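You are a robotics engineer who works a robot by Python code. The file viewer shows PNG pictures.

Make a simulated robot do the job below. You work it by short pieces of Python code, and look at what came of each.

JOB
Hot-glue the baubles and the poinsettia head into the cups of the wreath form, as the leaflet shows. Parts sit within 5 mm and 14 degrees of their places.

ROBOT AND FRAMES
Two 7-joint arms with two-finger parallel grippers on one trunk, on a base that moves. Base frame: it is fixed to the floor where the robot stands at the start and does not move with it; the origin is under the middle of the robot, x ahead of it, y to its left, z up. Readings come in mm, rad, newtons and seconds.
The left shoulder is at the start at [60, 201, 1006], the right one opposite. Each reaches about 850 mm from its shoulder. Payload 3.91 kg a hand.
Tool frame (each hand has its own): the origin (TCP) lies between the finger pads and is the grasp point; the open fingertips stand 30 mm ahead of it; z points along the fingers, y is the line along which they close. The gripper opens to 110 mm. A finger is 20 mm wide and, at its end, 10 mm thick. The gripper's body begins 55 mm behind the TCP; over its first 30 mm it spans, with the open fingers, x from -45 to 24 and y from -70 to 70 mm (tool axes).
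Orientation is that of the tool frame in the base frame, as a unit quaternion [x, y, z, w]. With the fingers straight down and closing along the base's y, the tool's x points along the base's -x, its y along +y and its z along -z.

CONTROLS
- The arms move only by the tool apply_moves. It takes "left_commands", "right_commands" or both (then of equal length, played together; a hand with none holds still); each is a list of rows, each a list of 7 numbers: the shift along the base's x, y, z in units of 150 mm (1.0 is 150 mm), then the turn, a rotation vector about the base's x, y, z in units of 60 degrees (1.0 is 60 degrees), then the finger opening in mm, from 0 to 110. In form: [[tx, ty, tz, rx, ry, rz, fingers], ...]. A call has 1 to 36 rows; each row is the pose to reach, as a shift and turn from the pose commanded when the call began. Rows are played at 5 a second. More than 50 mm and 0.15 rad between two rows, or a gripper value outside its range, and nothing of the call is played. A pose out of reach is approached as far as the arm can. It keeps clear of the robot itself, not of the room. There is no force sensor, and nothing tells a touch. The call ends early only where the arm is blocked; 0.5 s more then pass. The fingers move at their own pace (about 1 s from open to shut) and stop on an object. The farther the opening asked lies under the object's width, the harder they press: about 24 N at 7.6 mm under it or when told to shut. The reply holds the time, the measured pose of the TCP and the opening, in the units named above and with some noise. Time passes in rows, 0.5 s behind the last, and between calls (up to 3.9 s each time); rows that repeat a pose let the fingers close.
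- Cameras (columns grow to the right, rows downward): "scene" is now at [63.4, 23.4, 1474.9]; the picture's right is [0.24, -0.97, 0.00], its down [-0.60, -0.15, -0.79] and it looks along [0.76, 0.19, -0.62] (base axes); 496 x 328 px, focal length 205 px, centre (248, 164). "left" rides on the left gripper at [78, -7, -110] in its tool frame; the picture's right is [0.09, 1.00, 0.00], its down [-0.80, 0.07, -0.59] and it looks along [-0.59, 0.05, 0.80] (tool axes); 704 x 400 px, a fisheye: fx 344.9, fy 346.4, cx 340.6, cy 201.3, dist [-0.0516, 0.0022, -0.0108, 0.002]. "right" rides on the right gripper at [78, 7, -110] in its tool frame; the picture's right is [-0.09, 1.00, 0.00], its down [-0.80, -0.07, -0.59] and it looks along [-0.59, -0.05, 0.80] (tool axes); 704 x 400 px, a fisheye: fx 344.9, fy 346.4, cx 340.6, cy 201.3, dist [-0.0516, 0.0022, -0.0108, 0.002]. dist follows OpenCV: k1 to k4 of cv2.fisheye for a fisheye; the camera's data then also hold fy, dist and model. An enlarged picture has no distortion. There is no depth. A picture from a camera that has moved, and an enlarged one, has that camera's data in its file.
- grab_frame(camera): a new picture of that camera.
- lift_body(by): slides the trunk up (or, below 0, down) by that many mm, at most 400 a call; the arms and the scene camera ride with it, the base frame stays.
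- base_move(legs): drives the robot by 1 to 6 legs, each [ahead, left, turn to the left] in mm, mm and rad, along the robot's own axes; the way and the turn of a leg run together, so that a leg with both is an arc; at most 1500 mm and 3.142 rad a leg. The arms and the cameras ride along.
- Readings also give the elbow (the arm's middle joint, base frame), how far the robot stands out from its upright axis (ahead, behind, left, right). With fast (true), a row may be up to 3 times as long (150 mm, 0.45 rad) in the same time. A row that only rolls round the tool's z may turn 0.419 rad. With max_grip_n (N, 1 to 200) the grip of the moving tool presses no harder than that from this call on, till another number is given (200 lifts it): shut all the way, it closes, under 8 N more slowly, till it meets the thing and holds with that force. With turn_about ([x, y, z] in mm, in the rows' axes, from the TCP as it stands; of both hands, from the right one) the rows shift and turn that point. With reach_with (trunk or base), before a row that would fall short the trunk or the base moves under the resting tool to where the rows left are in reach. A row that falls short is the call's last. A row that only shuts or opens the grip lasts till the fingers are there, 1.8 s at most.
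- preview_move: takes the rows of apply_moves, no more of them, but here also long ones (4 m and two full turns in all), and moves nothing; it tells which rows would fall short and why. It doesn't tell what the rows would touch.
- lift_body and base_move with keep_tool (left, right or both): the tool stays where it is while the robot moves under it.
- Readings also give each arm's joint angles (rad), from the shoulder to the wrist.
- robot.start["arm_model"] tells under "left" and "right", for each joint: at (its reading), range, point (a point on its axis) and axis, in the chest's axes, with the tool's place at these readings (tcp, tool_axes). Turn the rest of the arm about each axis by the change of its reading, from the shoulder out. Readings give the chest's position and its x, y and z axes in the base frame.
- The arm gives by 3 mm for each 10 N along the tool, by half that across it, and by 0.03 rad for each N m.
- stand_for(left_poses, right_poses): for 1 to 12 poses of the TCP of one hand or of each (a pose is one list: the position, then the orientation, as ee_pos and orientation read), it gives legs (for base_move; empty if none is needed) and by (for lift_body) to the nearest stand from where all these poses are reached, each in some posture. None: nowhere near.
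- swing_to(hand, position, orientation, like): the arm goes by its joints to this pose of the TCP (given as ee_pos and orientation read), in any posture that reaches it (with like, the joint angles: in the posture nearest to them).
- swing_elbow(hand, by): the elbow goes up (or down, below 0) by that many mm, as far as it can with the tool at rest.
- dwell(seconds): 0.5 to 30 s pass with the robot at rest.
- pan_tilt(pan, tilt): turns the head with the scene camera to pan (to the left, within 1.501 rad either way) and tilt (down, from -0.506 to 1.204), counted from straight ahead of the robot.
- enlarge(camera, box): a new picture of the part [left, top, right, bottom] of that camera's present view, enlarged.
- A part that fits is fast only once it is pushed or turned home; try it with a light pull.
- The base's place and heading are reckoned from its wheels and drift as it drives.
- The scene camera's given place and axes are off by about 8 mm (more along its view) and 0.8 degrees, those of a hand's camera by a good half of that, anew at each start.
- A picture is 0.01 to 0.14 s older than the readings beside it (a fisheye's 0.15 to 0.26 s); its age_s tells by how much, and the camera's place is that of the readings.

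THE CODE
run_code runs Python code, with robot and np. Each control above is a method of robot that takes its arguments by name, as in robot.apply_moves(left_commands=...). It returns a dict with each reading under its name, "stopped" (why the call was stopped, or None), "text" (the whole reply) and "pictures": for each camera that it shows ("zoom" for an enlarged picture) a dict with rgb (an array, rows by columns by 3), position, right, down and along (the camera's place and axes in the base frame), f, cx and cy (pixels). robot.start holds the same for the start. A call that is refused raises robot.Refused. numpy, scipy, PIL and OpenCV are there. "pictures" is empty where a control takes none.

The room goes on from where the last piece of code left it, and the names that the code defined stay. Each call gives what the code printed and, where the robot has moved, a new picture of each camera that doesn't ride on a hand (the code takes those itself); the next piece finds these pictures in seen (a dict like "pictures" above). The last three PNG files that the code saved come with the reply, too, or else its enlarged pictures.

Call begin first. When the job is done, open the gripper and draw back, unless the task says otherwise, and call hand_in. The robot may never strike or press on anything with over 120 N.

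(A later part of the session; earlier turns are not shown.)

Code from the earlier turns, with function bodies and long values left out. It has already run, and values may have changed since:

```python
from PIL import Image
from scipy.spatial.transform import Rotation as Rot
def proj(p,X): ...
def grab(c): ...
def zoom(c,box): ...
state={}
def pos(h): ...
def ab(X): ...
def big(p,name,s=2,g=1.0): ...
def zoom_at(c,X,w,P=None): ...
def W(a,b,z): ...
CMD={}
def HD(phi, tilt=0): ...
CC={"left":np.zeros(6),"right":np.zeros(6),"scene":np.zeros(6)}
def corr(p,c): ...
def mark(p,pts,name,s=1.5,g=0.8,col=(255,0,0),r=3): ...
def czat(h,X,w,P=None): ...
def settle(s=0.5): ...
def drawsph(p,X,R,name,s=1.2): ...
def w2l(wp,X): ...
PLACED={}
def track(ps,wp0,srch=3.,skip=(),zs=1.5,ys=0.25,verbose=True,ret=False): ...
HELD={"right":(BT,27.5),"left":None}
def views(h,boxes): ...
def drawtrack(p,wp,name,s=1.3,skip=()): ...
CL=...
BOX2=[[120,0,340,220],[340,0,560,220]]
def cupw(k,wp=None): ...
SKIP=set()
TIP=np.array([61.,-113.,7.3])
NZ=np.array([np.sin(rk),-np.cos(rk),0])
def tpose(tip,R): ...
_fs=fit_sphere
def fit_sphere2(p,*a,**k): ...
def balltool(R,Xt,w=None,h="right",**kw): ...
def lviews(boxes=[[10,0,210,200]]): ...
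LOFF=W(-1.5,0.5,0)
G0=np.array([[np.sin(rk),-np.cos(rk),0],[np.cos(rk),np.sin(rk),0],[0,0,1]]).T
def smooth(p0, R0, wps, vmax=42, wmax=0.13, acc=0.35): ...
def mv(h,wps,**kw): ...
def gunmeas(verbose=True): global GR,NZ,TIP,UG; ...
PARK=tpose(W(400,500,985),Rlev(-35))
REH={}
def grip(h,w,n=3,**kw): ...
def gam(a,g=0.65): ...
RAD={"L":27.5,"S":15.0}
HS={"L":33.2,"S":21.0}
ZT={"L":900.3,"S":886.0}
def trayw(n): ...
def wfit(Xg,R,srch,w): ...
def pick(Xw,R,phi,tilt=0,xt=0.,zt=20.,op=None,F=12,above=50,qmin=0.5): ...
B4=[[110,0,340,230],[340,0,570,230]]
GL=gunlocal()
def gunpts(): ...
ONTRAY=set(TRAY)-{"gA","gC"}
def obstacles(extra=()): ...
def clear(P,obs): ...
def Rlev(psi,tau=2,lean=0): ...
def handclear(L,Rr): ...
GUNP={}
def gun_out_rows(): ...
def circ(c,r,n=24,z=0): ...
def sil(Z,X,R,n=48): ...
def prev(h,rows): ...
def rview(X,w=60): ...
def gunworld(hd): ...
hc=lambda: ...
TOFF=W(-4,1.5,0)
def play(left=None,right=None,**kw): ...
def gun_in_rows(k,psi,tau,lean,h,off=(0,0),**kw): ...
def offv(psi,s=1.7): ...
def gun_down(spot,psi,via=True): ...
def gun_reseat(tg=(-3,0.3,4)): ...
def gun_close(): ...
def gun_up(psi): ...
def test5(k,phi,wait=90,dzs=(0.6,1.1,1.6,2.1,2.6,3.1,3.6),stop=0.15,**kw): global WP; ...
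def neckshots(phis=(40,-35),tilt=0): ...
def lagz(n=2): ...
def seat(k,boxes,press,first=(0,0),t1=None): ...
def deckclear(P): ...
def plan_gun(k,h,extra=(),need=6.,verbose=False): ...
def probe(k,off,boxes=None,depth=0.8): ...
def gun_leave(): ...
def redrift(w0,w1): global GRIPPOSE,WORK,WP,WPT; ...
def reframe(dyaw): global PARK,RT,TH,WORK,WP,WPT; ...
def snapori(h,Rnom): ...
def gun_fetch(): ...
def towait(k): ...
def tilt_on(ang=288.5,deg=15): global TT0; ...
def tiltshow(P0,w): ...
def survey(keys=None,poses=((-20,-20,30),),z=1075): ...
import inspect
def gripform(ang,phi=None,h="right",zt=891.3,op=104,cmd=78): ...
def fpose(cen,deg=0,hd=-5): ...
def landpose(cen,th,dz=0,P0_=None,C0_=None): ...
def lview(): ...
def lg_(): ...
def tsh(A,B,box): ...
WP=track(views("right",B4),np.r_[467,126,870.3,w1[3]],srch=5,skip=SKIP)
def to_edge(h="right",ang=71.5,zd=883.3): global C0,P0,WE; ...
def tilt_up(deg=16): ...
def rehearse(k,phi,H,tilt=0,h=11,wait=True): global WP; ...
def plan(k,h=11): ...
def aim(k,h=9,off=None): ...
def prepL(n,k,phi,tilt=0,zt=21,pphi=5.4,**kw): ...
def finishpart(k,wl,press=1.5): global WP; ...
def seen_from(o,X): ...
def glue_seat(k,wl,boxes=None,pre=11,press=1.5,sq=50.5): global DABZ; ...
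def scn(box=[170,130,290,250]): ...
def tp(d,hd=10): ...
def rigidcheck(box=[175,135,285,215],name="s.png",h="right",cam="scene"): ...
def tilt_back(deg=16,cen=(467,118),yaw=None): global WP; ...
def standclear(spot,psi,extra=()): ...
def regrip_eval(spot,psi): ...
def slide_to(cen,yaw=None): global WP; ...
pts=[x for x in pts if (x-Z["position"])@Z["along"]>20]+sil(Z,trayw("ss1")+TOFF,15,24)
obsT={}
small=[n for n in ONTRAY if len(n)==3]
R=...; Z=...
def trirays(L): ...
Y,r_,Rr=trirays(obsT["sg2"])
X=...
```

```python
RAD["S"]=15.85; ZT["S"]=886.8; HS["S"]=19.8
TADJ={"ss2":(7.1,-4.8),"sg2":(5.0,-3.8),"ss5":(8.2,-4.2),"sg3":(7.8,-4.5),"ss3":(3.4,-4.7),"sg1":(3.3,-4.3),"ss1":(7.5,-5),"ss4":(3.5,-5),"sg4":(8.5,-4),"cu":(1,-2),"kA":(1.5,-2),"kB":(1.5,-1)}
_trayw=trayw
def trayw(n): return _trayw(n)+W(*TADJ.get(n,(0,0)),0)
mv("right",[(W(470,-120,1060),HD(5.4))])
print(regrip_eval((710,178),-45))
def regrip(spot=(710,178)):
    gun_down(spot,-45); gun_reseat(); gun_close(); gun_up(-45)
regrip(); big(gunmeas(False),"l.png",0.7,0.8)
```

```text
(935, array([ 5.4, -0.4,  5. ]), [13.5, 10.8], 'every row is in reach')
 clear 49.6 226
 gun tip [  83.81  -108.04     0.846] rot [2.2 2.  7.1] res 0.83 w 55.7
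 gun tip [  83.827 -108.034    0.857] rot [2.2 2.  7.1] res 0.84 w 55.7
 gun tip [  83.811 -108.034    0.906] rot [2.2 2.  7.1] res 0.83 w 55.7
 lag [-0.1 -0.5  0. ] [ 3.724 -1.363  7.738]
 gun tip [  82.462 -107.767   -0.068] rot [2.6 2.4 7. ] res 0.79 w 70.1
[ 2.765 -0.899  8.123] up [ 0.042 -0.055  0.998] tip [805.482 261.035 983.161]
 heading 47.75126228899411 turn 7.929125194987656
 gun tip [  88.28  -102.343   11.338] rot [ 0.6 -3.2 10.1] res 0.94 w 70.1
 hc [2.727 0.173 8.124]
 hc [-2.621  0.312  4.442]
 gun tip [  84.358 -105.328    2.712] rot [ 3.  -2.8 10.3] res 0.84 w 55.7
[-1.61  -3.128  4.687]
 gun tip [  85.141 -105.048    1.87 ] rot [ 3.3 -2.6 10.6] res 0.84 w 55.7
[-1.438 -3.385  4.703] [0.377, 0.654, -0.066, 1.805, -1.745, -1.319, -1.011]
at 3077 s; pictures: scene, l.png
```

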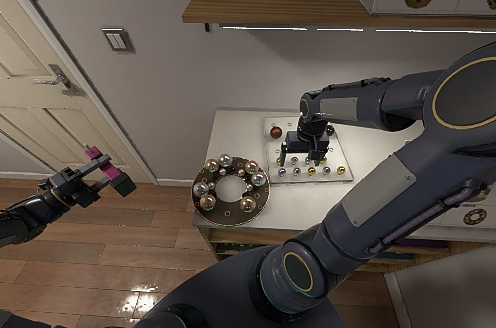

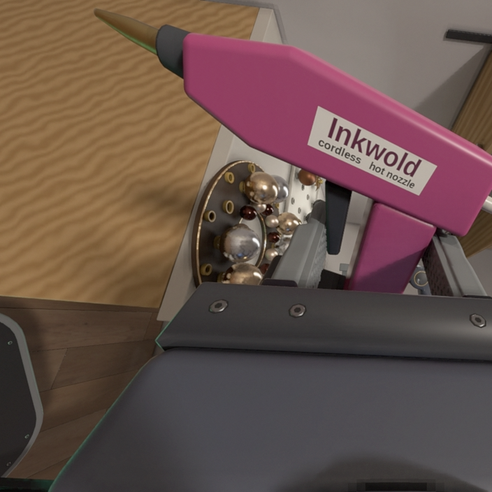

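```python
lg=prepL("cu","L5",74.5)
```

```text
hover [739.085 -61.896 898.72 ] [738.891 -61.9   899.2  ] 1.0
 at [739.831 -62.305 899.034] [-0.805 -0.495 -0.   ] 1.0
 held [-0.353 -0.105 20.706] 1.0 54.6 54.6
 in hand [-0.266 -0.108 27.238] 0.97
  part-cup [ -1.69    1.056 112.005] wp [458.897 112.512 870.757   1.346] n 336 frac 0.88 rms 1.59
 q [-0.073, 0.625, -0.096, 1.597, -0.36, 0.953, -0.581]
 off (0.2, 0) above rim [-0.7 -0.2 -6.6] down [ 0.1  0.2 -1.4] lag 0.0 form [459.2 112.5 871.    1.4]
 gun plan (-40, 0, 12, 7.9)
at 3100 s; pictures: scene, p.png
```

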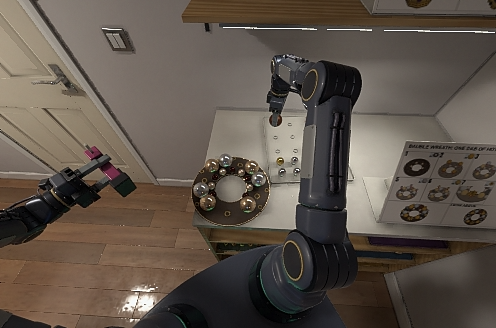

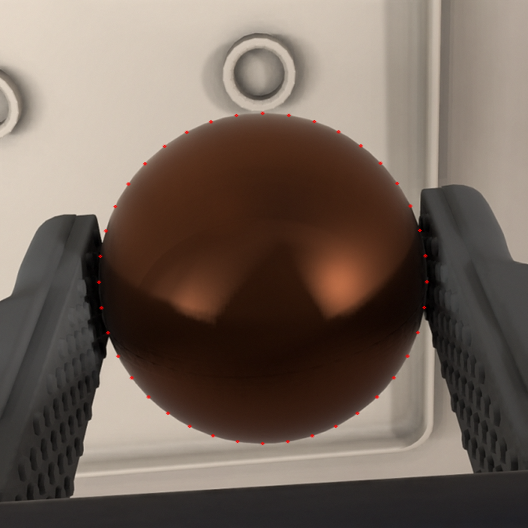

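```python
X,q,Zt=balltool(RAD["L"],HELD["right"][0]); print(X,q,state["right_grip_width"]); a=drawsph(Zt,X,RAD["L"],None,0.8)
Xw=CMD["right"][0]+CMD["right"][1].apply(X); S=zoom_at("scene",Xw,40)
Image.fromarray(a).save("p.png"); big(S,"s.png",1.2,0.7)
```

```text
[-0.432 -0.146 27.459] 0.9833333333333333 54.6
at 3100 s; pictures: p.png, s.png
```

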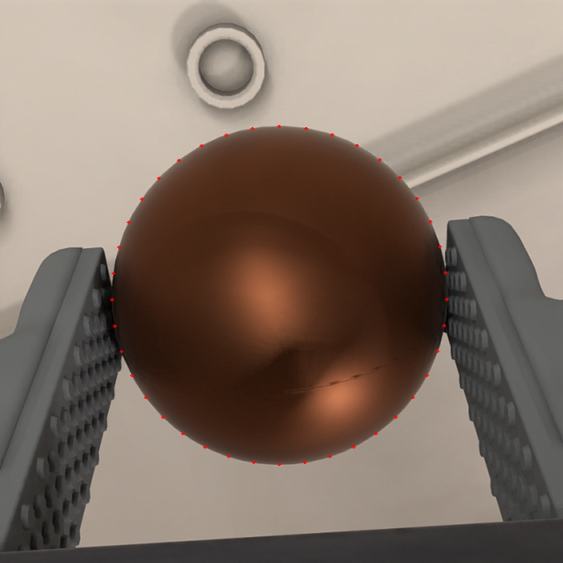

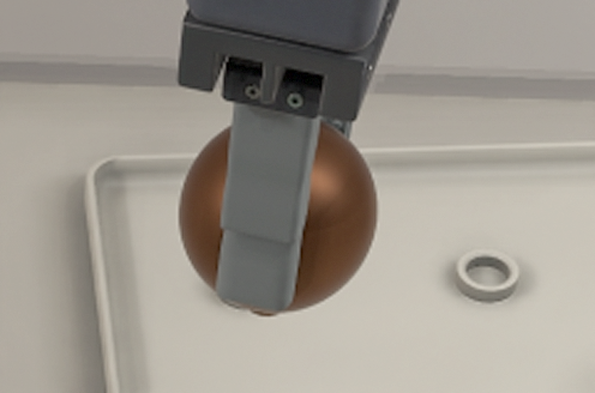

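```python
def rehold(k,zt=20.,xt=0.,F=12):
    r=REH[k]; X,R=HELD["right"]; X,q,_=balltool(R,X); HELD["right"]=(X,R)
    mv("right",[(np.r_[CMD["right"][0][:2],max(1010,CMD["right"][0][2])],None),(r["hov"],r["R"]),(np.r_[r["hov"][:2],r["z"]+25],None)]); mv("right",[(np.r_[r["hov"][:2],r["z"]+11],None)],vmax=10)
    seat(k,B4,0.8,r["first"]); grip("right",2*R+5,3); c=CMD["right"][0]; HELD["right"]=None
    mv("right",[(c+r["R"].apply([X[0]-xt,0,X[2]-zt])+[0,0,0.8],None)],vmax=3); settle(); X,q,_=balltool(R,np.array([xt,0,zt])); print(" standing",X,q)
    if abs(X[1])>0.6: mv("right",[(CMD["right"][0]+r["R"].apply([0,X[1],0]),None)])
    gw=grip("right",2*R-10,5,max_grip_n=F); c=CMD["right"][0]
    mv("right",[(c+[0,0,14],None)],vmax=3); mv("right",[(c+[0,0,40],None)],vmax=14); mv("right",[(np.r_[c[:2],1010],None)]); settle()
    X,q,Zt=balltool(R,X); HELD["right"]=(X,R); print(" held",X,q,gw); Image.fromarray(drawsph(Zt,X,R,None,0.6)).save("p.png")
rehold("L5",zt=21,F=16)
rehearse("L5",74.5+WP[3],HS["L"],wait=False); lg=probe("L5",(0.2,0)); plan("L5"); settle(); print(balltool(RAD["L"],HELD["right"][0])[:2])
```

```text
part-cup [ 0.26   0.151 42.559] wp [458.79  112.763 871.185   1.352] n 213 frac 0.92 rms 1.64
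 try (0, 0) lag 0.7 then [0.7] at 0.0 s
  part-cup [-0.182  0.003 32.12 ] wp [458.983 112.539 870.466   1.4  ] n 183 frac 0.89 rms 1.44
 standing [ 0.123 -0.56  20.394] 0.95
 held [ 1.166 -0.106 20.892] 1.0 54.6
 in hand [ 1.171 -0.103 20.892] 0.99
  part-cup [ -0.019  -0.035 117.674] wp [458.841 112.507 871.436   1.351] n 334 frac 0.87 rms 1.65
 off (0.2, 0) above rim [ 0.7  0.8 -6.4] down [ 0.6  0.7 -0.7] lag -0.1 form [459.2 112.  871.1   1.4]
 gun plan (-40, 0, 12, 7.9)
(array([ 0.981, -0.136, 21.107]), 0.9916666666666667)
at 3127 s; pictures: scene, p.png
```

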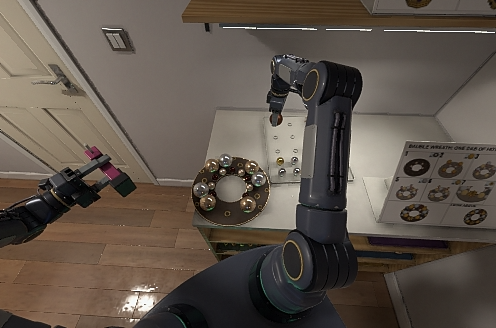

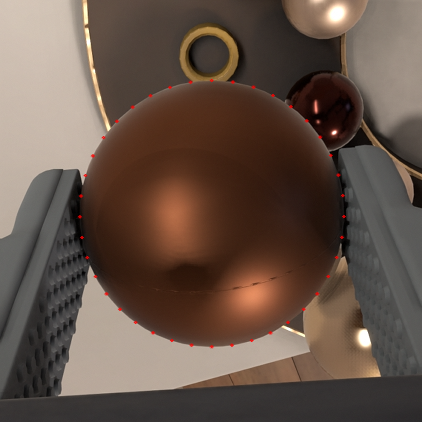

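```python
def gluepart(k,press=1.5):
    p,wl=aim(k,h=9)
    if k!="P":
        X0,R=HELD["right"]; X,q,_=balltool(R,X0); 
        if q>0.6 and np.linalg.norm(X-X0)>1.5: 
            print(" slid in hand",X0,X); play(left=gun_out_rows()); raise RuntimeError("slid")
    finishpart(k,wl,press)
gluepart("L5")
```

```text
gun tip [  86.1   -104.62     2.577] rot [ 3.  -2.6 11. ] res 0.87 w 55.6
 tip-cup [ 1.3 -0.5 39. ] wl [457.6 114.2 868.6   1.1] 126 0.89 1.28 lag [0.2 0.2 0.7]
 tip-cup [ 0.5 -0.5 17.4] wl [456.9 114.7 869.2   1.1] 114 0.85 1.3 lag [ 1.3 -0.9  0.3]
 tip-cup [-0.2 -0.2  9.3] wl [457.4 115.  868.9   1. ] 100 0.83 1.37 lag [-0.3 -1.8  0.9]
 rows 14 11 hand clearance 112
 dab seen 0.000 -> 0.060 [ 2.2 -3.2] w 52.9 cup in view True
  part-cup [-0.895 -0.669 43.182] wp [459.281 112.463 871.453   1.466] n 192 frac 0.91 rms 1.35
 try (0, 0) lag 1.2 then [1.3] at 5.5 s
  part-cup [ 0.137  0.2   32.378] wp [459.044 112.255 869.774   1.341] n 156 frac 0.86 rms 1.27
track [458.478 111.762 870.986   1.381] n 353/407 rms 1.59
 placed L5 free [ 0.068  0.001 33.491] at seat z [ 0.208  0.412 32.2  ] 0.98
 gun tip [  80.697 -108.822    2.699] rot [ 2.9 -2.4  6.9] res 0.87 w 55.8
[ 0.798 -1.823  5.264]
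at 3145 s; pictures: scene, dab.png, r.png
```

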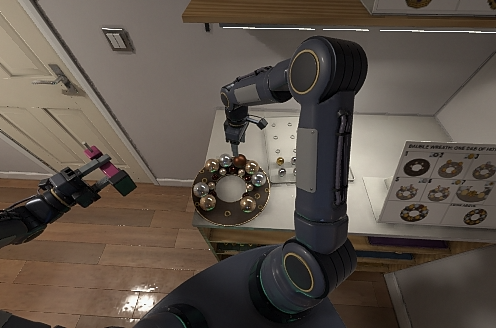

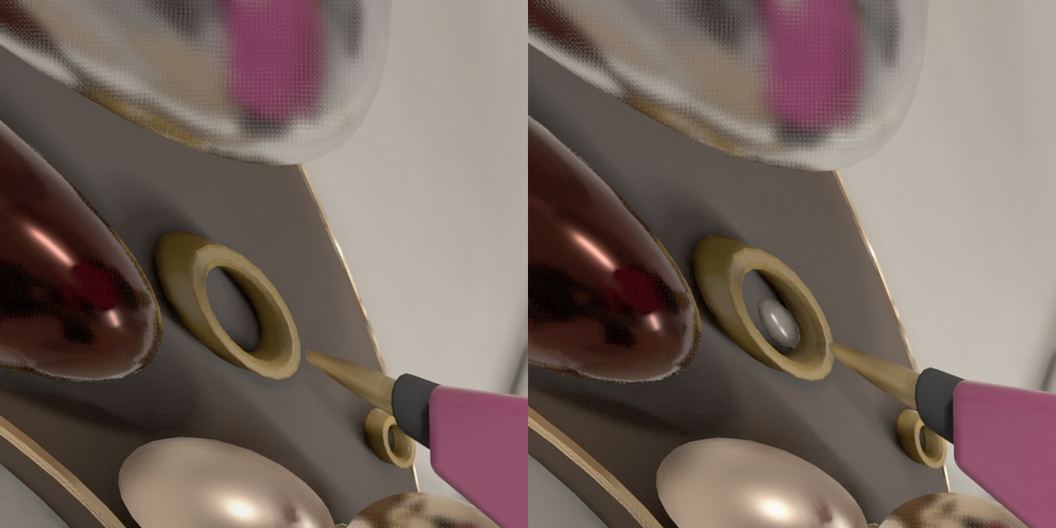

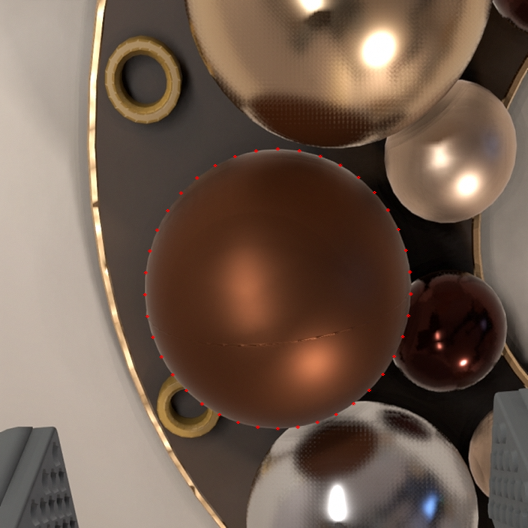

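```python
src_=inspect.getsource(_fs).replace("tol=0.2 if not p.get(\"model\") else 0.35","tol=FT[0] if not p.get(\"model\") else 0.35"); FT=[0.2]
print("FT" in src_, src_.split("\n")[0]); ns={}; exec(src_,globals(),ns); _fs=list(ns.values())[0]
FT[0]=0.5
Xg=trayw("kA")+TOFF; Rh=HD(5.4); L=[]
for off in [(0,0,100),(0,0,50)]:
    rows=smooth(*CMD["right"],[(np.r_[(Xg+W(*off))[:2],max(1010,CMD["right"][0][2])],Rh),(Xg+W(*off)+[0,0,21],None)]); play(right=[(p,r,67) for p,r in rows]); settle()
    X,Xs,q,Z=wfit(Xg,27.3,7,160); print(ab(X),ab(Xs),q,27.3*np.linalg.norm(Xs-Z["position"])/np.linalg.norm(X-Z["position"])); L.append(drawsph(Z,X,27.3,None,0.9))
Image.fromarray(np.hstack(L)).save("p.png")
```

```text
True def fit_sphere(p,X0,R,zfix=None,srch=4.,freeR=False,sel=None,iters=2):
[ 675.471 -230.198  896.249] [ 674.489 -230.227  899.2  ] 0.9166666666666666 26.956597765364165
[ 675.193 -230.767  896.884] [ 674.211 -230.786  899.2  ] 0.9583333333333334 26.956218127150553
at 3150 s; pictures: scene, p.png
```

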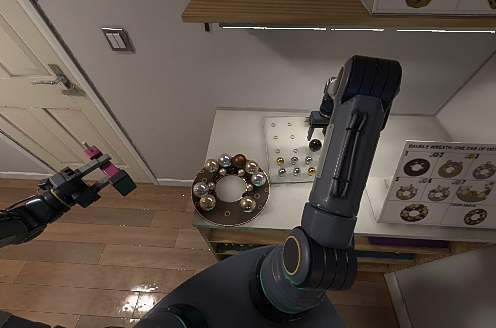

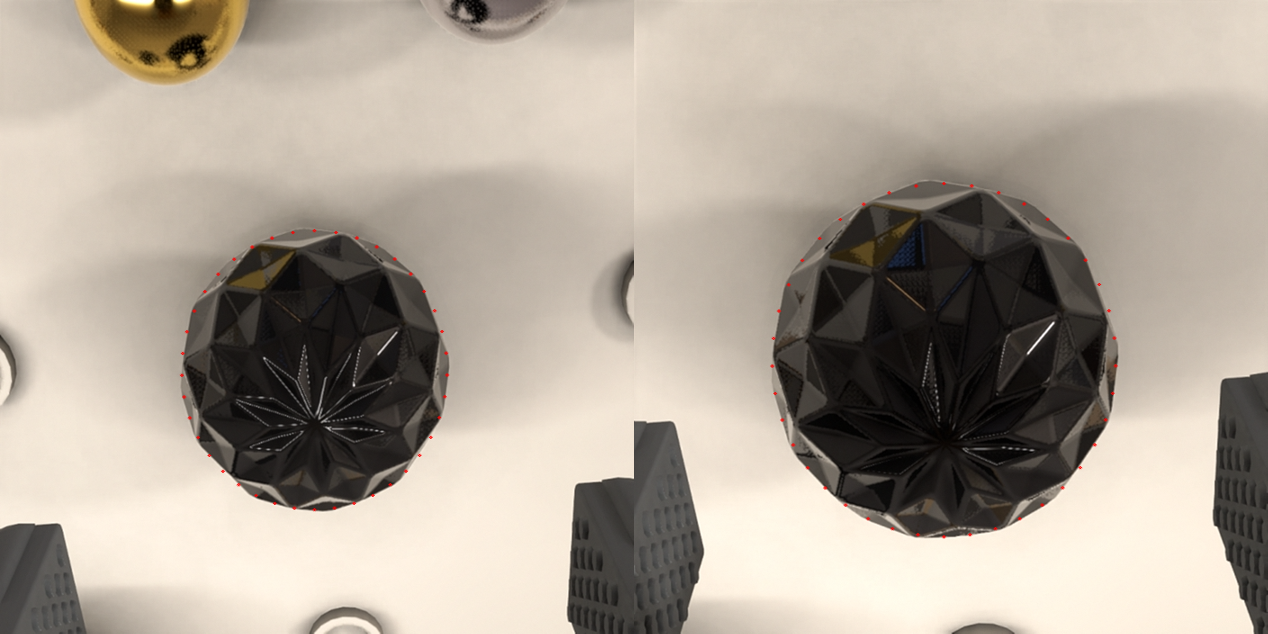

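```python
def prepL(n,k,phi,tilt=0,zt=21,pphi=5.4,R=None,**kw):
    a=pick(trayw(n)+TOFF,R or RAD[k[0]],pphi,tilt=tilt,zt=zt,**kw); ONTRAY.discard(n); Image.fromarray(a).save("p.png")
    rehearse(k,phi+WP[3],HS[k[0]],tilt=tilt,wait=False); print(" q",state["right_joint angles"])
    lg=probe(k,(0.2,0)); plan(k); settle(); print(" hold",balltool(HELD["right"][1],HELD["right"][0])[:2]); return lg
TADJ["kA"]=(TADJ["kA"][0]+ab(Xs-Xg)[0],TADJ["kA"][1]+ab(Xs-Xg)[1])
lg=prepL("kA","L2",-12.5,R=26.96,op=67,F=16)
```

```text
hover [ 673.674 -231.02   899.775] [ 673.909 -231.012  899.2  ] 0.97
 at [ 675.06  -230.337  899.157] [-1.25   0.479 -0.002] 0.97
 at [ 674.612 -229.835  899.174] [0.382 0.523 0.005] 0.98
 held [ 1.052 -0.04  20.502] 0.96 54.6 54.6
 in hand [ 1.131 -0.147 20.614] 0.99
  part-cup [  2.111  -1.764 118.919] wp [456.832 113.849 870.475   1.407] n 399 frac 0.87 rms 1.34
 q [-0.593, 0.813, -0.408, 1.531, -0.051, 0.948, 1.049]
 off (0.2, 0) above rim [ 0.1 -0.1 -7.2] down [-0.4  0.5 -0.8] lag -0.6 form [457.3 113.8 870.8   1.4]
 gun plan (-40, 0, 16, 6.2)
 hold (array([ 0.796, -0.146, 20.923]), 0.9916666666666667)
at 3176 s; pictures: scene, p.png
```

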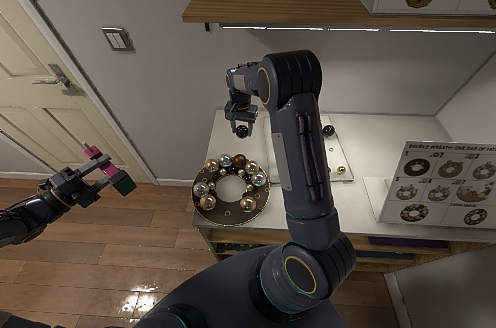

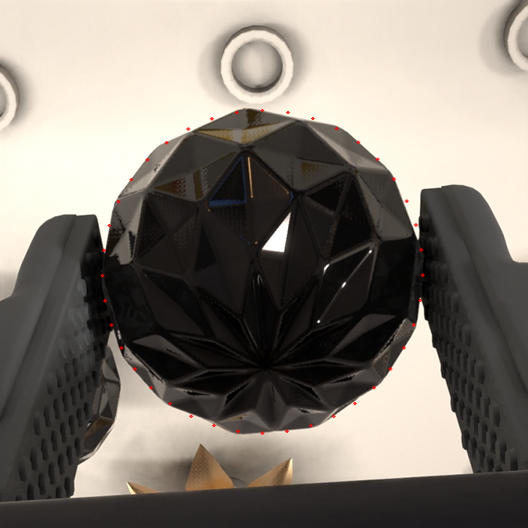

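```python
def plan(k,h=11,need=8.):
    GUNP[k]=(-40,0,0,0); towait(k); GUNP[k]=plan_gun(k,h,need=need); print(" gun plan",GUNP[k]); towait(k)
plan("L2",h=9.5); assert GUNP["L2"][3]>=5.5
def release(k,op=None):
    X,R=HELD["right"]; grip("right",op or 2*RAD[k[0]]+7,3); HELD["right"]=None; c=CMD["right"][0]
    mv("right",[(c+[0,0,35],None)],vmax=14); mv("right",[(np.r_[c[:2],1010],None)]); settle()
    H=REH[k]["H"]; PLACED[k]=(CL[k]+[0,0,H],-RAD[k[0]])
    ps=views("right",BOX2); w=track(ps,WP,srch=3,skip=SKIP)
    Xg=cupw(k,w)+[0,0,H]; u,v=proj(corr(grab("right"),CC["right"]),Xg); hw=75 if R>20 else 55
    l,t=int(np.clip(u-hw,0,704-2*hw)),int(np.clip(v-hw,0,400-2*hw)); Z=views("right",[[l,t,l+2*hw,t+2*hw]])[0]
    X,_,q=fit_sphere2(Z,Xg,R,srch=3); o=Z["position"]; Xz=o+(X-o)*(Xg[2]-o[2])/(X[2]-o[2]); l1=w2l(w,X)-CL[k]; l2=w2l(w,Xz)-CL[k]
    print(" placed",k,"free",l1,"at seat z",l2,round(q,2)); PLACED[k]=(CL[k]+l2,R if R==RAD[k[0]] else -RAD[k[0]]); return drawsph(Z,X,R,None,0.75)
gluepart("L2")
```

```text
gun plan (-50, 0, 16, 9.3)
 gun tip [  81.198 -108.54     2.906] rot [ 2.7 -2.3  7.2] res 0.86 w 56.1
 tip-cup [-1.6 -0.1 38. ] wl [457.2 114.2 869.4   1.2] 191 0.69 1.57 lag [-0.3 -0.5 -0.2]
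 tip-cup [ 0.3 -0.   9. ] wl [456.7 114.2 869.3   1.2] 171 0.78 1.65 lag [ 0.7 -0.9  0.6]
 rows 10 11 hand clearance 88
 dab seen 0.000 -> 0.099 [-0.2 -2.1] w 52.9 cup in view True
  part-cup [-0.516  0.146 42.389] wp [458.622 114.085 871.281   1.408] n 195 frac 0.92 rms 1.37
 try (0, 0) lag 1.2 then [1.2] at 5.0 s
  part-cup [-0.449  0.46  32.506] wp [458.731 113.689 869.475   1.367] n 174 frac 0.93 rms 1.37
track [458.209 114.437 871.028   1.36 ] n 447/508 rms 1.41
 placed L2 free [-0.558  0.079 33.688] at seat z [-0.077 -0.061 32.2  ] 0.98
 gun tip [  80.566 -109.311    2.544] rot [ 3.  -2.2  6.5] res 0.86 w 55.4
[ 1.503 -1.702  5.511]
at 3193 s; pictures: scene, dab.png, r.png
```

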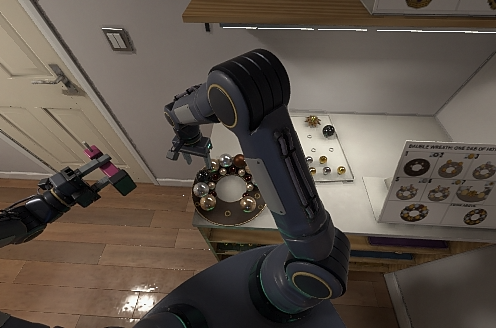

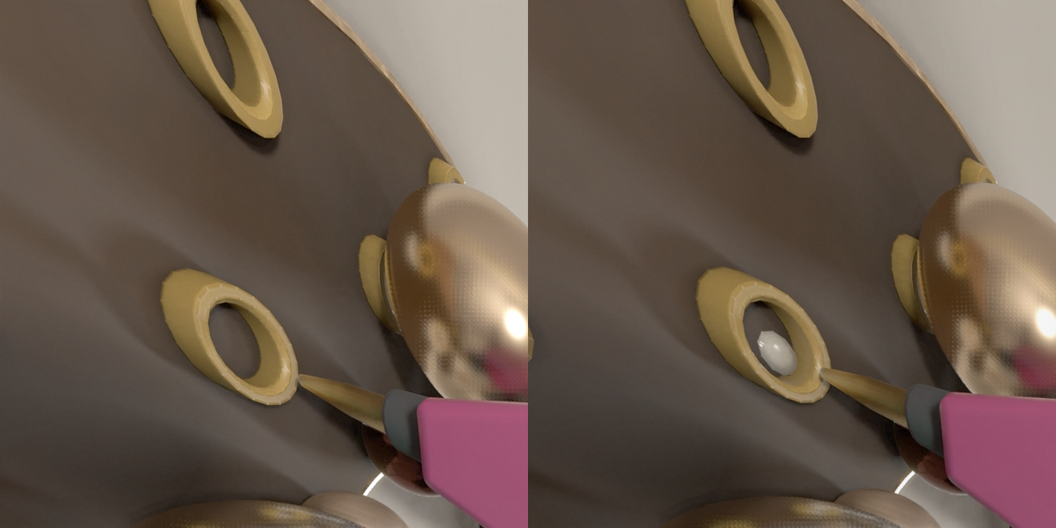

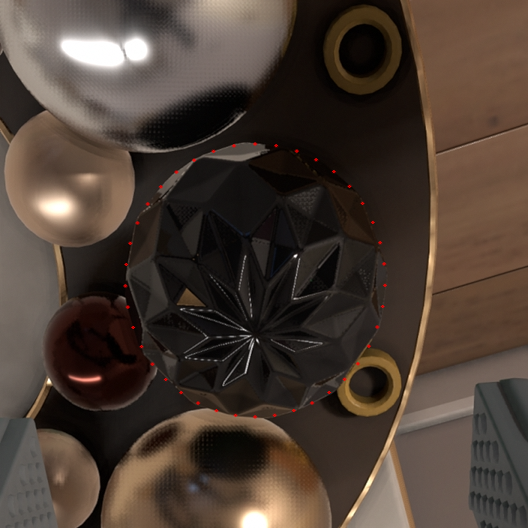

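```python
FT[0]=0.2
data=[("L1",(-40,0,0),(2.5,-0.2,8.8),(0,-0.2,9.0),(1.8,0.1)),("L7",(-30,3,0),(2.2,1,7.7),(0,-0.1,9.0),(1.7,0.2)),("L4",(-40,3,4),(2.4,-0.1,7.9),(0.2,0.4,8.4),(1.0,-1.5)),("L2",(-50,0,16),(2.7,-2.3,7.2),(0.3,0,9.0),(-0.2,-2.1)),("L5",(-40,0,12),(3,-2.6,11),(-0.2,-0.2,9.3),(2.2,-3.2))]
for k,(psi,tau,lean),rv,e,dab in data:
    nz=ab(Rlev(psi,tau,lean).apply((Rot.from_rotvec(np.radians(rv)).as_matrix()@G0)[:,0])); tip=np.array(offv(psi))+e[:2]; pr=tip+nz[:2]/-nz[2]*(e[2]+2.3)
    r=np.array(dab)-pr; a=np.radians(psi); print(k,nz.round(2),"pred",pr.round(1),"resid",r.round(1),"along psi,psi+90",np.round([r@[np.cos(a),np.sin(a)],r@[-np.sin(a),np.cos(a)]],1))
d0,d1,k,wl=DABZ; c=cupw(k,wl)
pts=circ(c+[0,0,-2.3],7.26,24)+circ(c+[0,0,3.0],7.26,24)+circ(c+[0,0,3.0],10.33,24)+[c+[0,0,-2.3]]
mark(d1,pts,"dab.png",1.3,0.7,r=1)
```

```text
L1 [ 0.17  0.27 -0.95] pred [-0.3  1.2] resid [ 2.1 -1.1] along psi,psi+90 [2.3 0.5]
L7 [ 0.07  0.3  -0.95] pred [-1.2  1.5] resid [ 2.9 -1.3] along psi,psi+90 [3.2 0.3]
L4 [ 0.08  0.24 -0.97] pred [-1.2  1.2] resid [ 2.2 -2.7] along psi,psi+90 [ 3.4 -0.6]
L2 [-0.01  0.04 -1.  ] pred [-2.4 -1.2] resid [ 2.2 -0.9] along psi,psi+90 [2.1 1.1]
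L5 [ 0.07  0.14 -0.99] pred [-1.7 -0.4] resid [ 3.9 -2.8] along psi,psi+90 [4.8 0.4]
at 3193 s; pictures: dab.png
```

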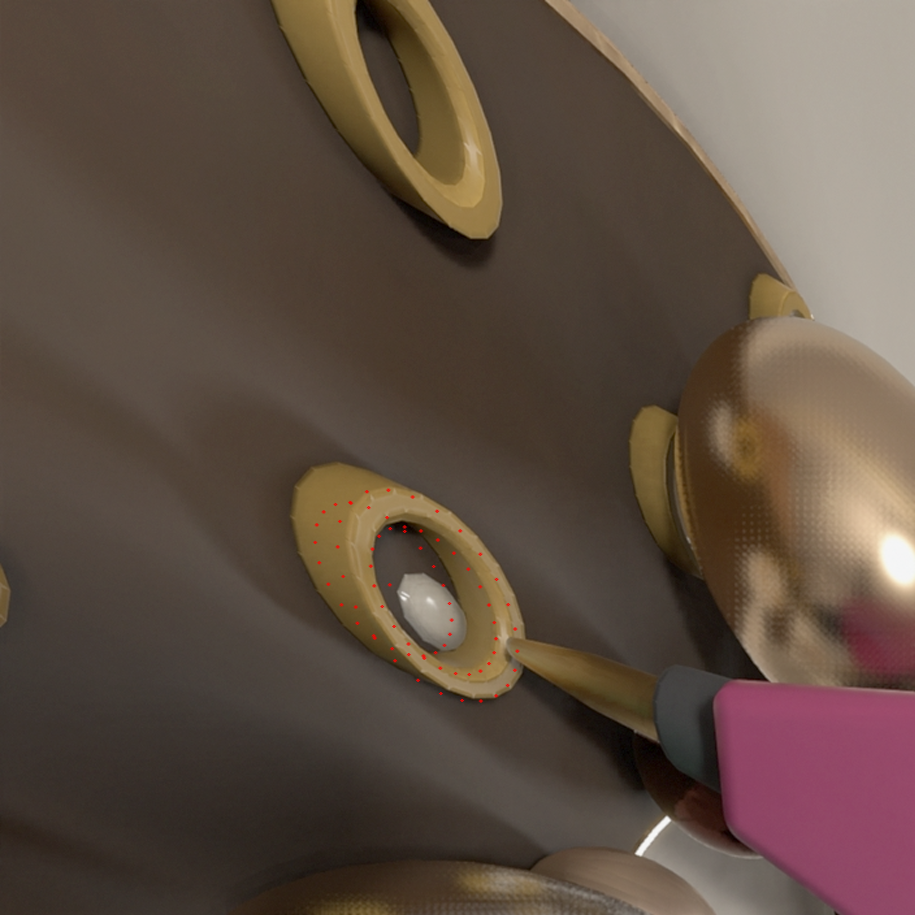

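```python
SQ=[2.3,0.3]
def aimoff(psi,tau,lean,h=9):
    nz=ab(Rlev(psi,tau,lean).apply(NZ)); a=np.radians(psi)
    return -nz[:2]/-nz[2]*(h+2.3)-SQ[0]*np.array([np.cos(a),np.sin(a)])-SQ[1]*np.array([-np.sin(a),np.cos(a)])
def gunclear(k,psi,tau,lean,h,obs,Pg,Gp):
    o=aimoff(psi,tau,lean,h); tg=cupw(k)+W(o[0],o[1],h); P_,R_=tpose(tg,Rlev(psi,tau,lean)); P=R_.apply(Pg)+P_; a=np.radians(psi)
    return min(clear(P,obs),clear(P+W(1.5*np.cos(a),1.5*np.sin(a),0),obs)+0.5,deckclear(R_.apply(Gp)+P_)-8)
def plan_gun(k,h,extra=(),need=8.,verbose=False):
    obs=obstacles(extra); Pg=gunpts(); out=[]; Gp=GL@GR.T+TIP
    for psi in (-40,-30,-50,-20,-60,-70):
        for tau in (0,3,6,9,12,15,19):
            for lean in (-8,-4,0,4,8,12,16,20,24,28,32):
                c=gunclear(k,psi,tau,lean,h,obs,Pg,Gp); nz=Rlev(psi,tau,lean).apply(NZ); ang=np.degrees(np.arccos(-nz[2]))
                out.append((min(c,need)*10-tau*0.5-ang*0.4-abs(psi+40)*0.15,psi,tau,lean,round(float(c),1),round(ang)))
    out.sort(reverse=True); bad=set()
    for o in out[:200]:
        if (o[1],o[2],o[3]//9) in bad: continue
        rows=gun_in_rows(k,*o[1:4],h-8,vmax=90,wmax=0.25,acc=1); rows=rows+[(rows[-1][0]+W(-22,-12,0),rows[-1][1])]
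        t=prev("left",rows)
        if verbose: print(o,t[:120])
        if t.startswith("every"): print(" nozzle off vertical",o[5]); return o[1:5]
        bad.add((o[1],o[2],o[3]//9))
    raise RuntimeError("no gun pose")
def aim(k,h=9,off=None):
    psi,tau,lean,cl=GUNP[k]; off=aimoff(psi,tau,lean,h) if off is None else off
    rows=gun_in_rows(k,psi,tau,lean,h+28,off,wmax=0.07,acc=0.25); off=W(off[0],off[1],0)
    c=handclear(rows,[tuple(CMD["right"])]); assert c>25,c
    play(left=rows); settle()
    for it in range(7):
        gunmeas(it==0); ps=lviews([[20,0,190,170]]); wl,obs,fr,n,rms=track(ps,np.r_[WP[:3]+ab(LOFF),WP[3]-0.25],srch=4,zs=2,ret=True,verbose=False,skip=SKIP)
        e=CMD["left"][0]+ps[0]["Rm"].apply(TIP)-cupw(k,wl)-off; print(" tip-aim",ab(e).round(1),"wl",wl.round(1),n,round(fr,2),round(rms,2),"lag",ab(pos("left")-CMD["left"][0]).round(1))
        if n<30 or fr<0.4 or np.hypot(*e[:2])>12 or abs(wl[2]-870)>3.2: drawtrack(ps[0],wl,"err.png"); raise RuntimeError("aim lost")
        if np.hypot(*e[:2])<0.9 and abs(e[2]-h)<2: break
        c=CMD["left"][0]; hz=h+9 if (it==0 and cl<8) else h
        mv("left",[(c-np.r_[e[:2],0],None),(c-e+[0,0,hz],None)],vmax=10,acc=0.25); settle()
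    return ps[0],wl
def plan(k,h=9,need=8.):
    GUNP[k]=(-40,0,0,0); towait(k); GUNP[k]=plan_gun(k,h,need=need); print(" gun plan",GUNP[k]); towait(k)
FT[0]=0.5; TADJ["kB"]=(TADJ["kA"][0],TADJ["kA"][1]+0.5)
lg=prepL("kB","L8",-18.5,R=26.96,op=67,F=16)
```

```text
hover [ 767.034 -299.792  899.192] [ 767.031 -299.792  899.2  ] 0.99
 at [ 767.445 -301.137  898.507] [ 0.101 -1.436 -0.006] 0.96
LAG right [-3.805  1.225  0.4  ]
 at [ 768.051 -301.4    898.481] [-0.547 -0.286 -0.   ] 0.97
 held [-0.875 -0.097 21.491] 1.0 54.6 54.6
 in hand [-1.084 -0.321 21.956] 0.93
  part-cup [  0.068  -0.615 116.299] wp [458.826 114.073 871.744   1.36 ] n 339 frac 0.86 rms 1.56
 q [-0.469, 0.302, -0.513, 2.19, -0.316, 0.7, 1.058]
 off (0.2, 0) above rim [ 0.4 -0.7 -6.6] down [ 0.5 -0.2 -1. ] lag 0.3 form [457.9 114.3 871.1   1.4]
 nozzle off vertical 2
 gun plan (-40, 0, 16, 9.7)
 hold (array([-0.676, -0.123, 21.381]), 0.9916666666666667)
at 3221 s; pictures: scene, p.png
```

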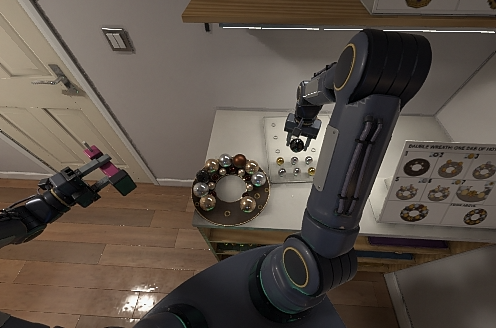

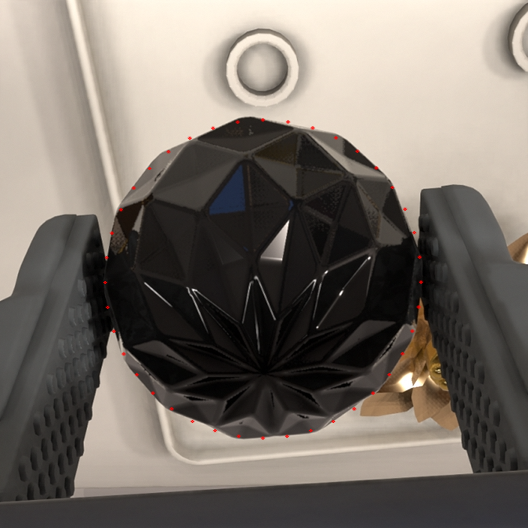

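```python
gluepart("L8"); FT[0]=0.2
```

```text
gun tip [  82.23  -108.204    2.028] rot [ 2.4 -0.6  7.4] res 0.84 w 55.4
 tip-aim [ 2.3 -0.3 38.5] wl [456.3 116.1 869.3   1.2] 86 0.91 1.34 lag [ 1.1 -2.9 -0.4]
 tip-aim [-1.5  2.   9. ] wl [458.2 114.  869.4   1.1] 86 0.79 1.53 lag [-0.2 -0.3 -0.4]
 tip-aim [0.2 0.5 8.9] wl [457.5 113.5 869.4   1.3] 91 0.87 1.66 lag [-0.5 -0.3  0.7]
 rows 15 11 hand clearance 59
 dab seen 0.000 -> 0.000 None w 52.7 cup in view False
  part-cup [-0.095  0.09  43.544] wp [457.57  114.074 871.399   1.434] n 147 frac 0.91 rms 1.40
 try (0, 0) lag 0.6 then [0.6] at 5.0 s
  part-cup [ 0.057  0.319 31.761] wp [457.502 113.776 870.34    1.357] n 116 frac 0.95 rms 1.33
track [457.854 114.33  870.781   1.47 ] n 375/422 rms 1.60
 placed L8 free [-0.532  0.577 33.279] at seat z [-0.182  0.436 32.2  ] 0.97
 gun tip [  80.981 -109.199    1.206] rot [2.1 1.1 6.2] res 0.82 w 56.0
[ 2.55  -1.226  6.654]
at 3240 s; pictures: scene, dab.png, r.png
```

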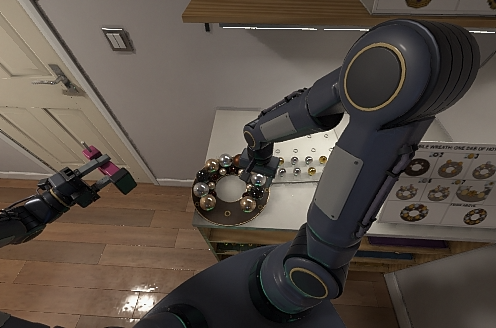

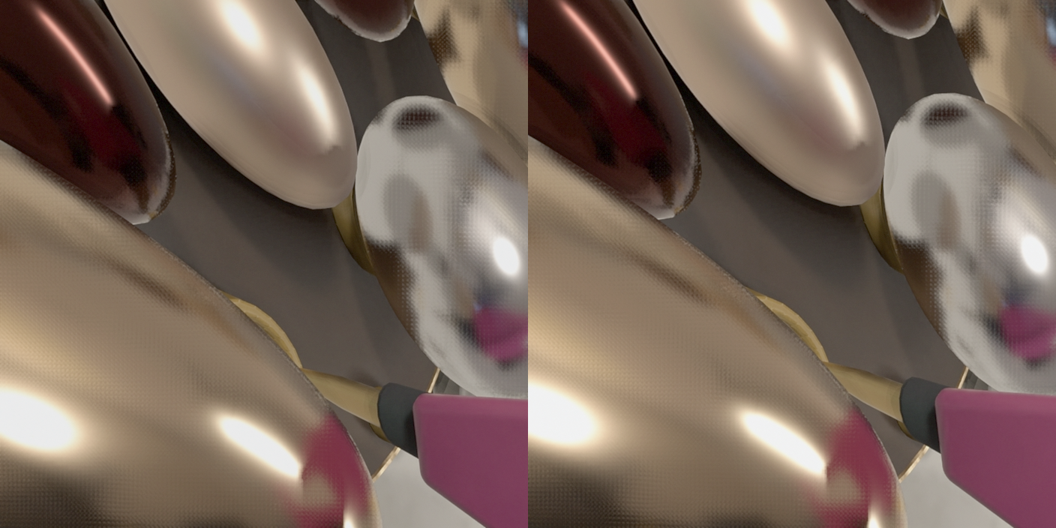

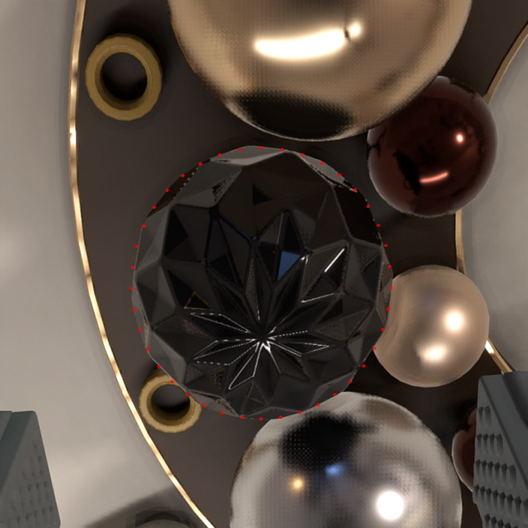

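```python
mv("left",[(PARK[0]+W(-30,80,0),None)],vmax=30); settle(20)
to_edge(zd=884.3)
C1=W(466,116,865+28)
def tp(d,hd=-15): return fpose(C1+[0,0,152*np.sin(np.radians(abs(d)))-min(abs(d),10)],d,hd)
mv("right",[fpose(C1)],vmax=12,acc=0.2); settle()
def tshots(keyL="L2"):
    _,items=rigidcheck(); X=[x for k,x,R in items if k==keyL][0]; Zl=czat("left",X,130) ; Zl=views("left",[[int(v) for v in (lambda u,v:(u-45,v-45,u+45,v+45))(*proj(views("left",[None])[0],X))]])[0]
    return mark(Zl,[x for k,X,R in items if k in ("L1","L2","L3","S1","S2","S0") for x in sil(Zl,X,R,30)],None,1,0.7,r=1), gam(views("right",[[0,40,200,240]])[0]["rgb"])
A=tshots(); play(right=[tp(d) for d in np.linspace(0,16,28)]); settle(1.5); B=tshots()
Image.fromarray(np.hstack([A[0],B[0]])).save("l.png"); Image.fromarray(np.hstack([A[1],B[1]])).save("r.png"); big(zoom("scene",[175,135,285,215]),"s.png",2,0.7)
```

```text
track [458.067 113.357 871.532   1.31 ] n 370/430 rms 1.45
track [458.626 113.019 870.683   1.364] n 274/317 rms 1.31
[-1.92  1.59  0.6 ]
form grip 91.1
track [465.575 205.991 871.033   0.761] n 112/121 rms 1.14
deep 90.8
track [465.187 204.897 871.511   0.521] n 108/114 rms 1.08
track [464.612 204.456 876.618   0.226] n 104/114 rms 1.91
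track [464.898 204.755 899.555   0.36 ] n 109/114 rms 1.21
at 3297 s; pictures: scene, l.png, r.png, s.png
```

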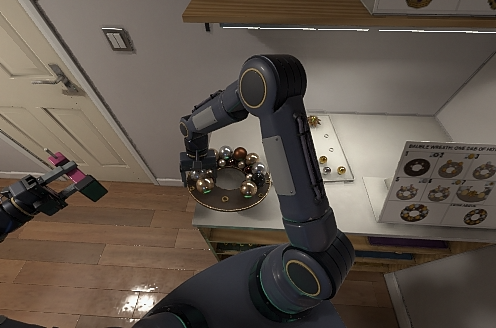

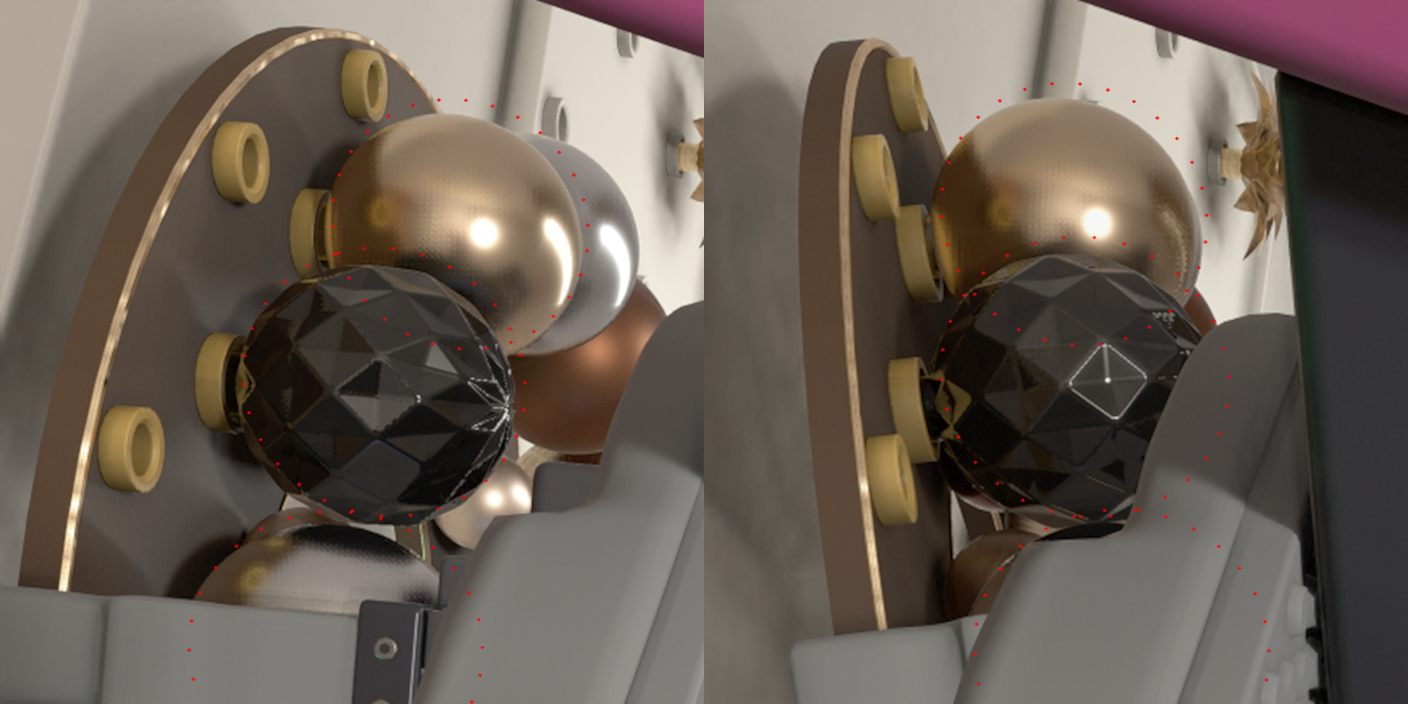

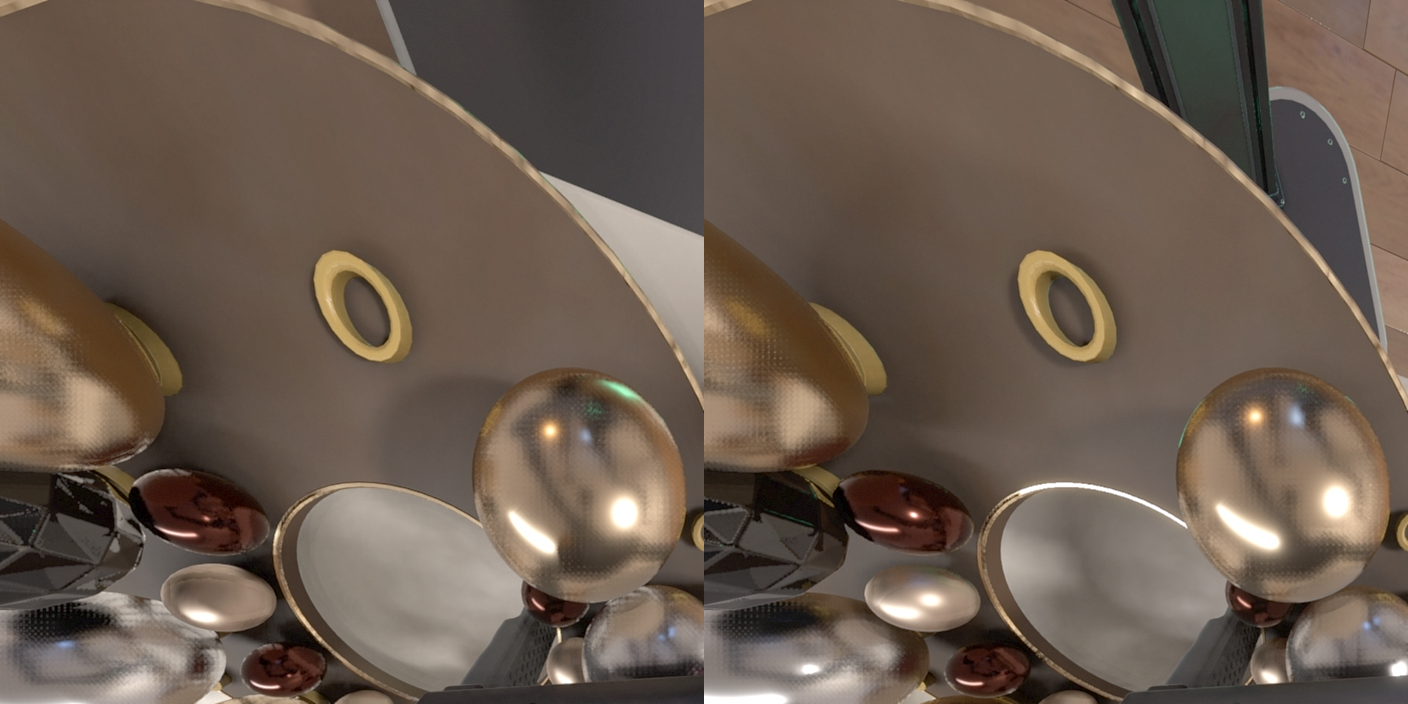

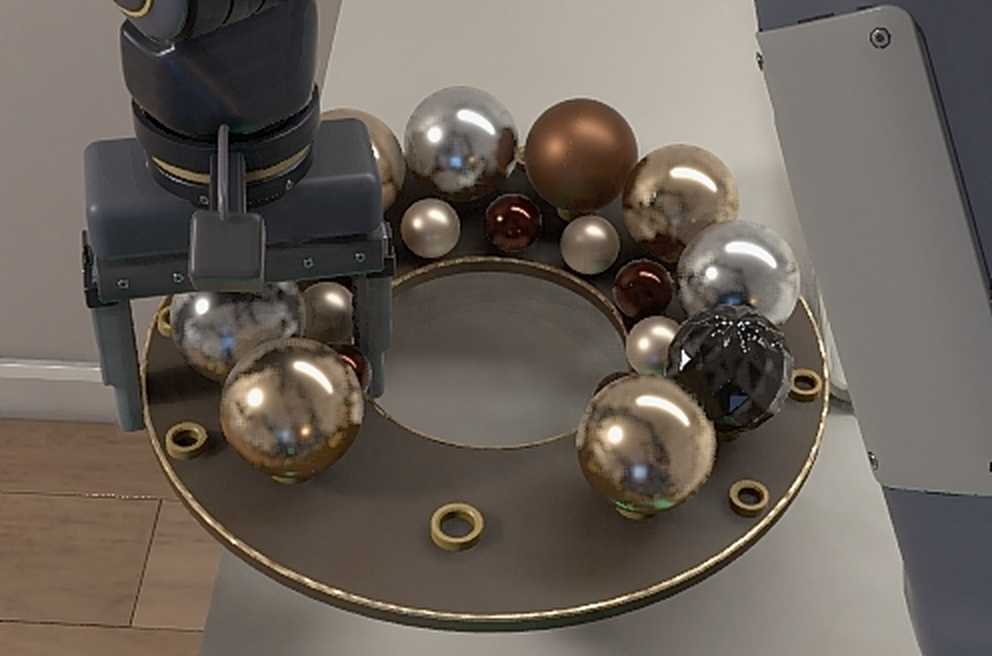

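```python
tilt_back(16,cen=(459,116),yaw=1.5)
mv("right",[(W(470,-120,1060),HD(5.4))]); mv("left",[PARK],vmax=30); settle(); gunmeas(); print(hc())
def RGRIP(psi,rz=6.5): return Rot.from_matrix(gunworld(psi+90)@(Rot.from_euler("z",rz,degrees=True).as_matrix()@G0).T)
r_=regrip_eval((710,178),-45); print(r_); assert min(r_[2])>9
regrip(); big(gunmeas(False),"l.png",0.7,0.8)
```

```text
track [464.251 204.652 871.243   0.156] n 110/120 rms 1.11
track [459.471 116.956 870.801   1.87 ] n 425/508 rms 1.47
 gun tip [  81.298 -109.059    1.079] rot [2.1 1.2 6.4] res 0.82 w 56.0
[ 2.616 -1.281  6.755]
(936, array([ 4.1, -0.1,  4.4]), [9.1, 6.1], 'every row is in reach')
Traceback (most recent call last):
  File "code256", line 4, in <module>
    r_=regrip_eval((710,178),-45); print(r_); assert min(r_[2])>9
                                                     ^^^^^^^^^^^^
AssertionError
at 3329 s; pictures: scene, 4429_zoom.png, 4430_zoom.png, 4434_zoom.png
```

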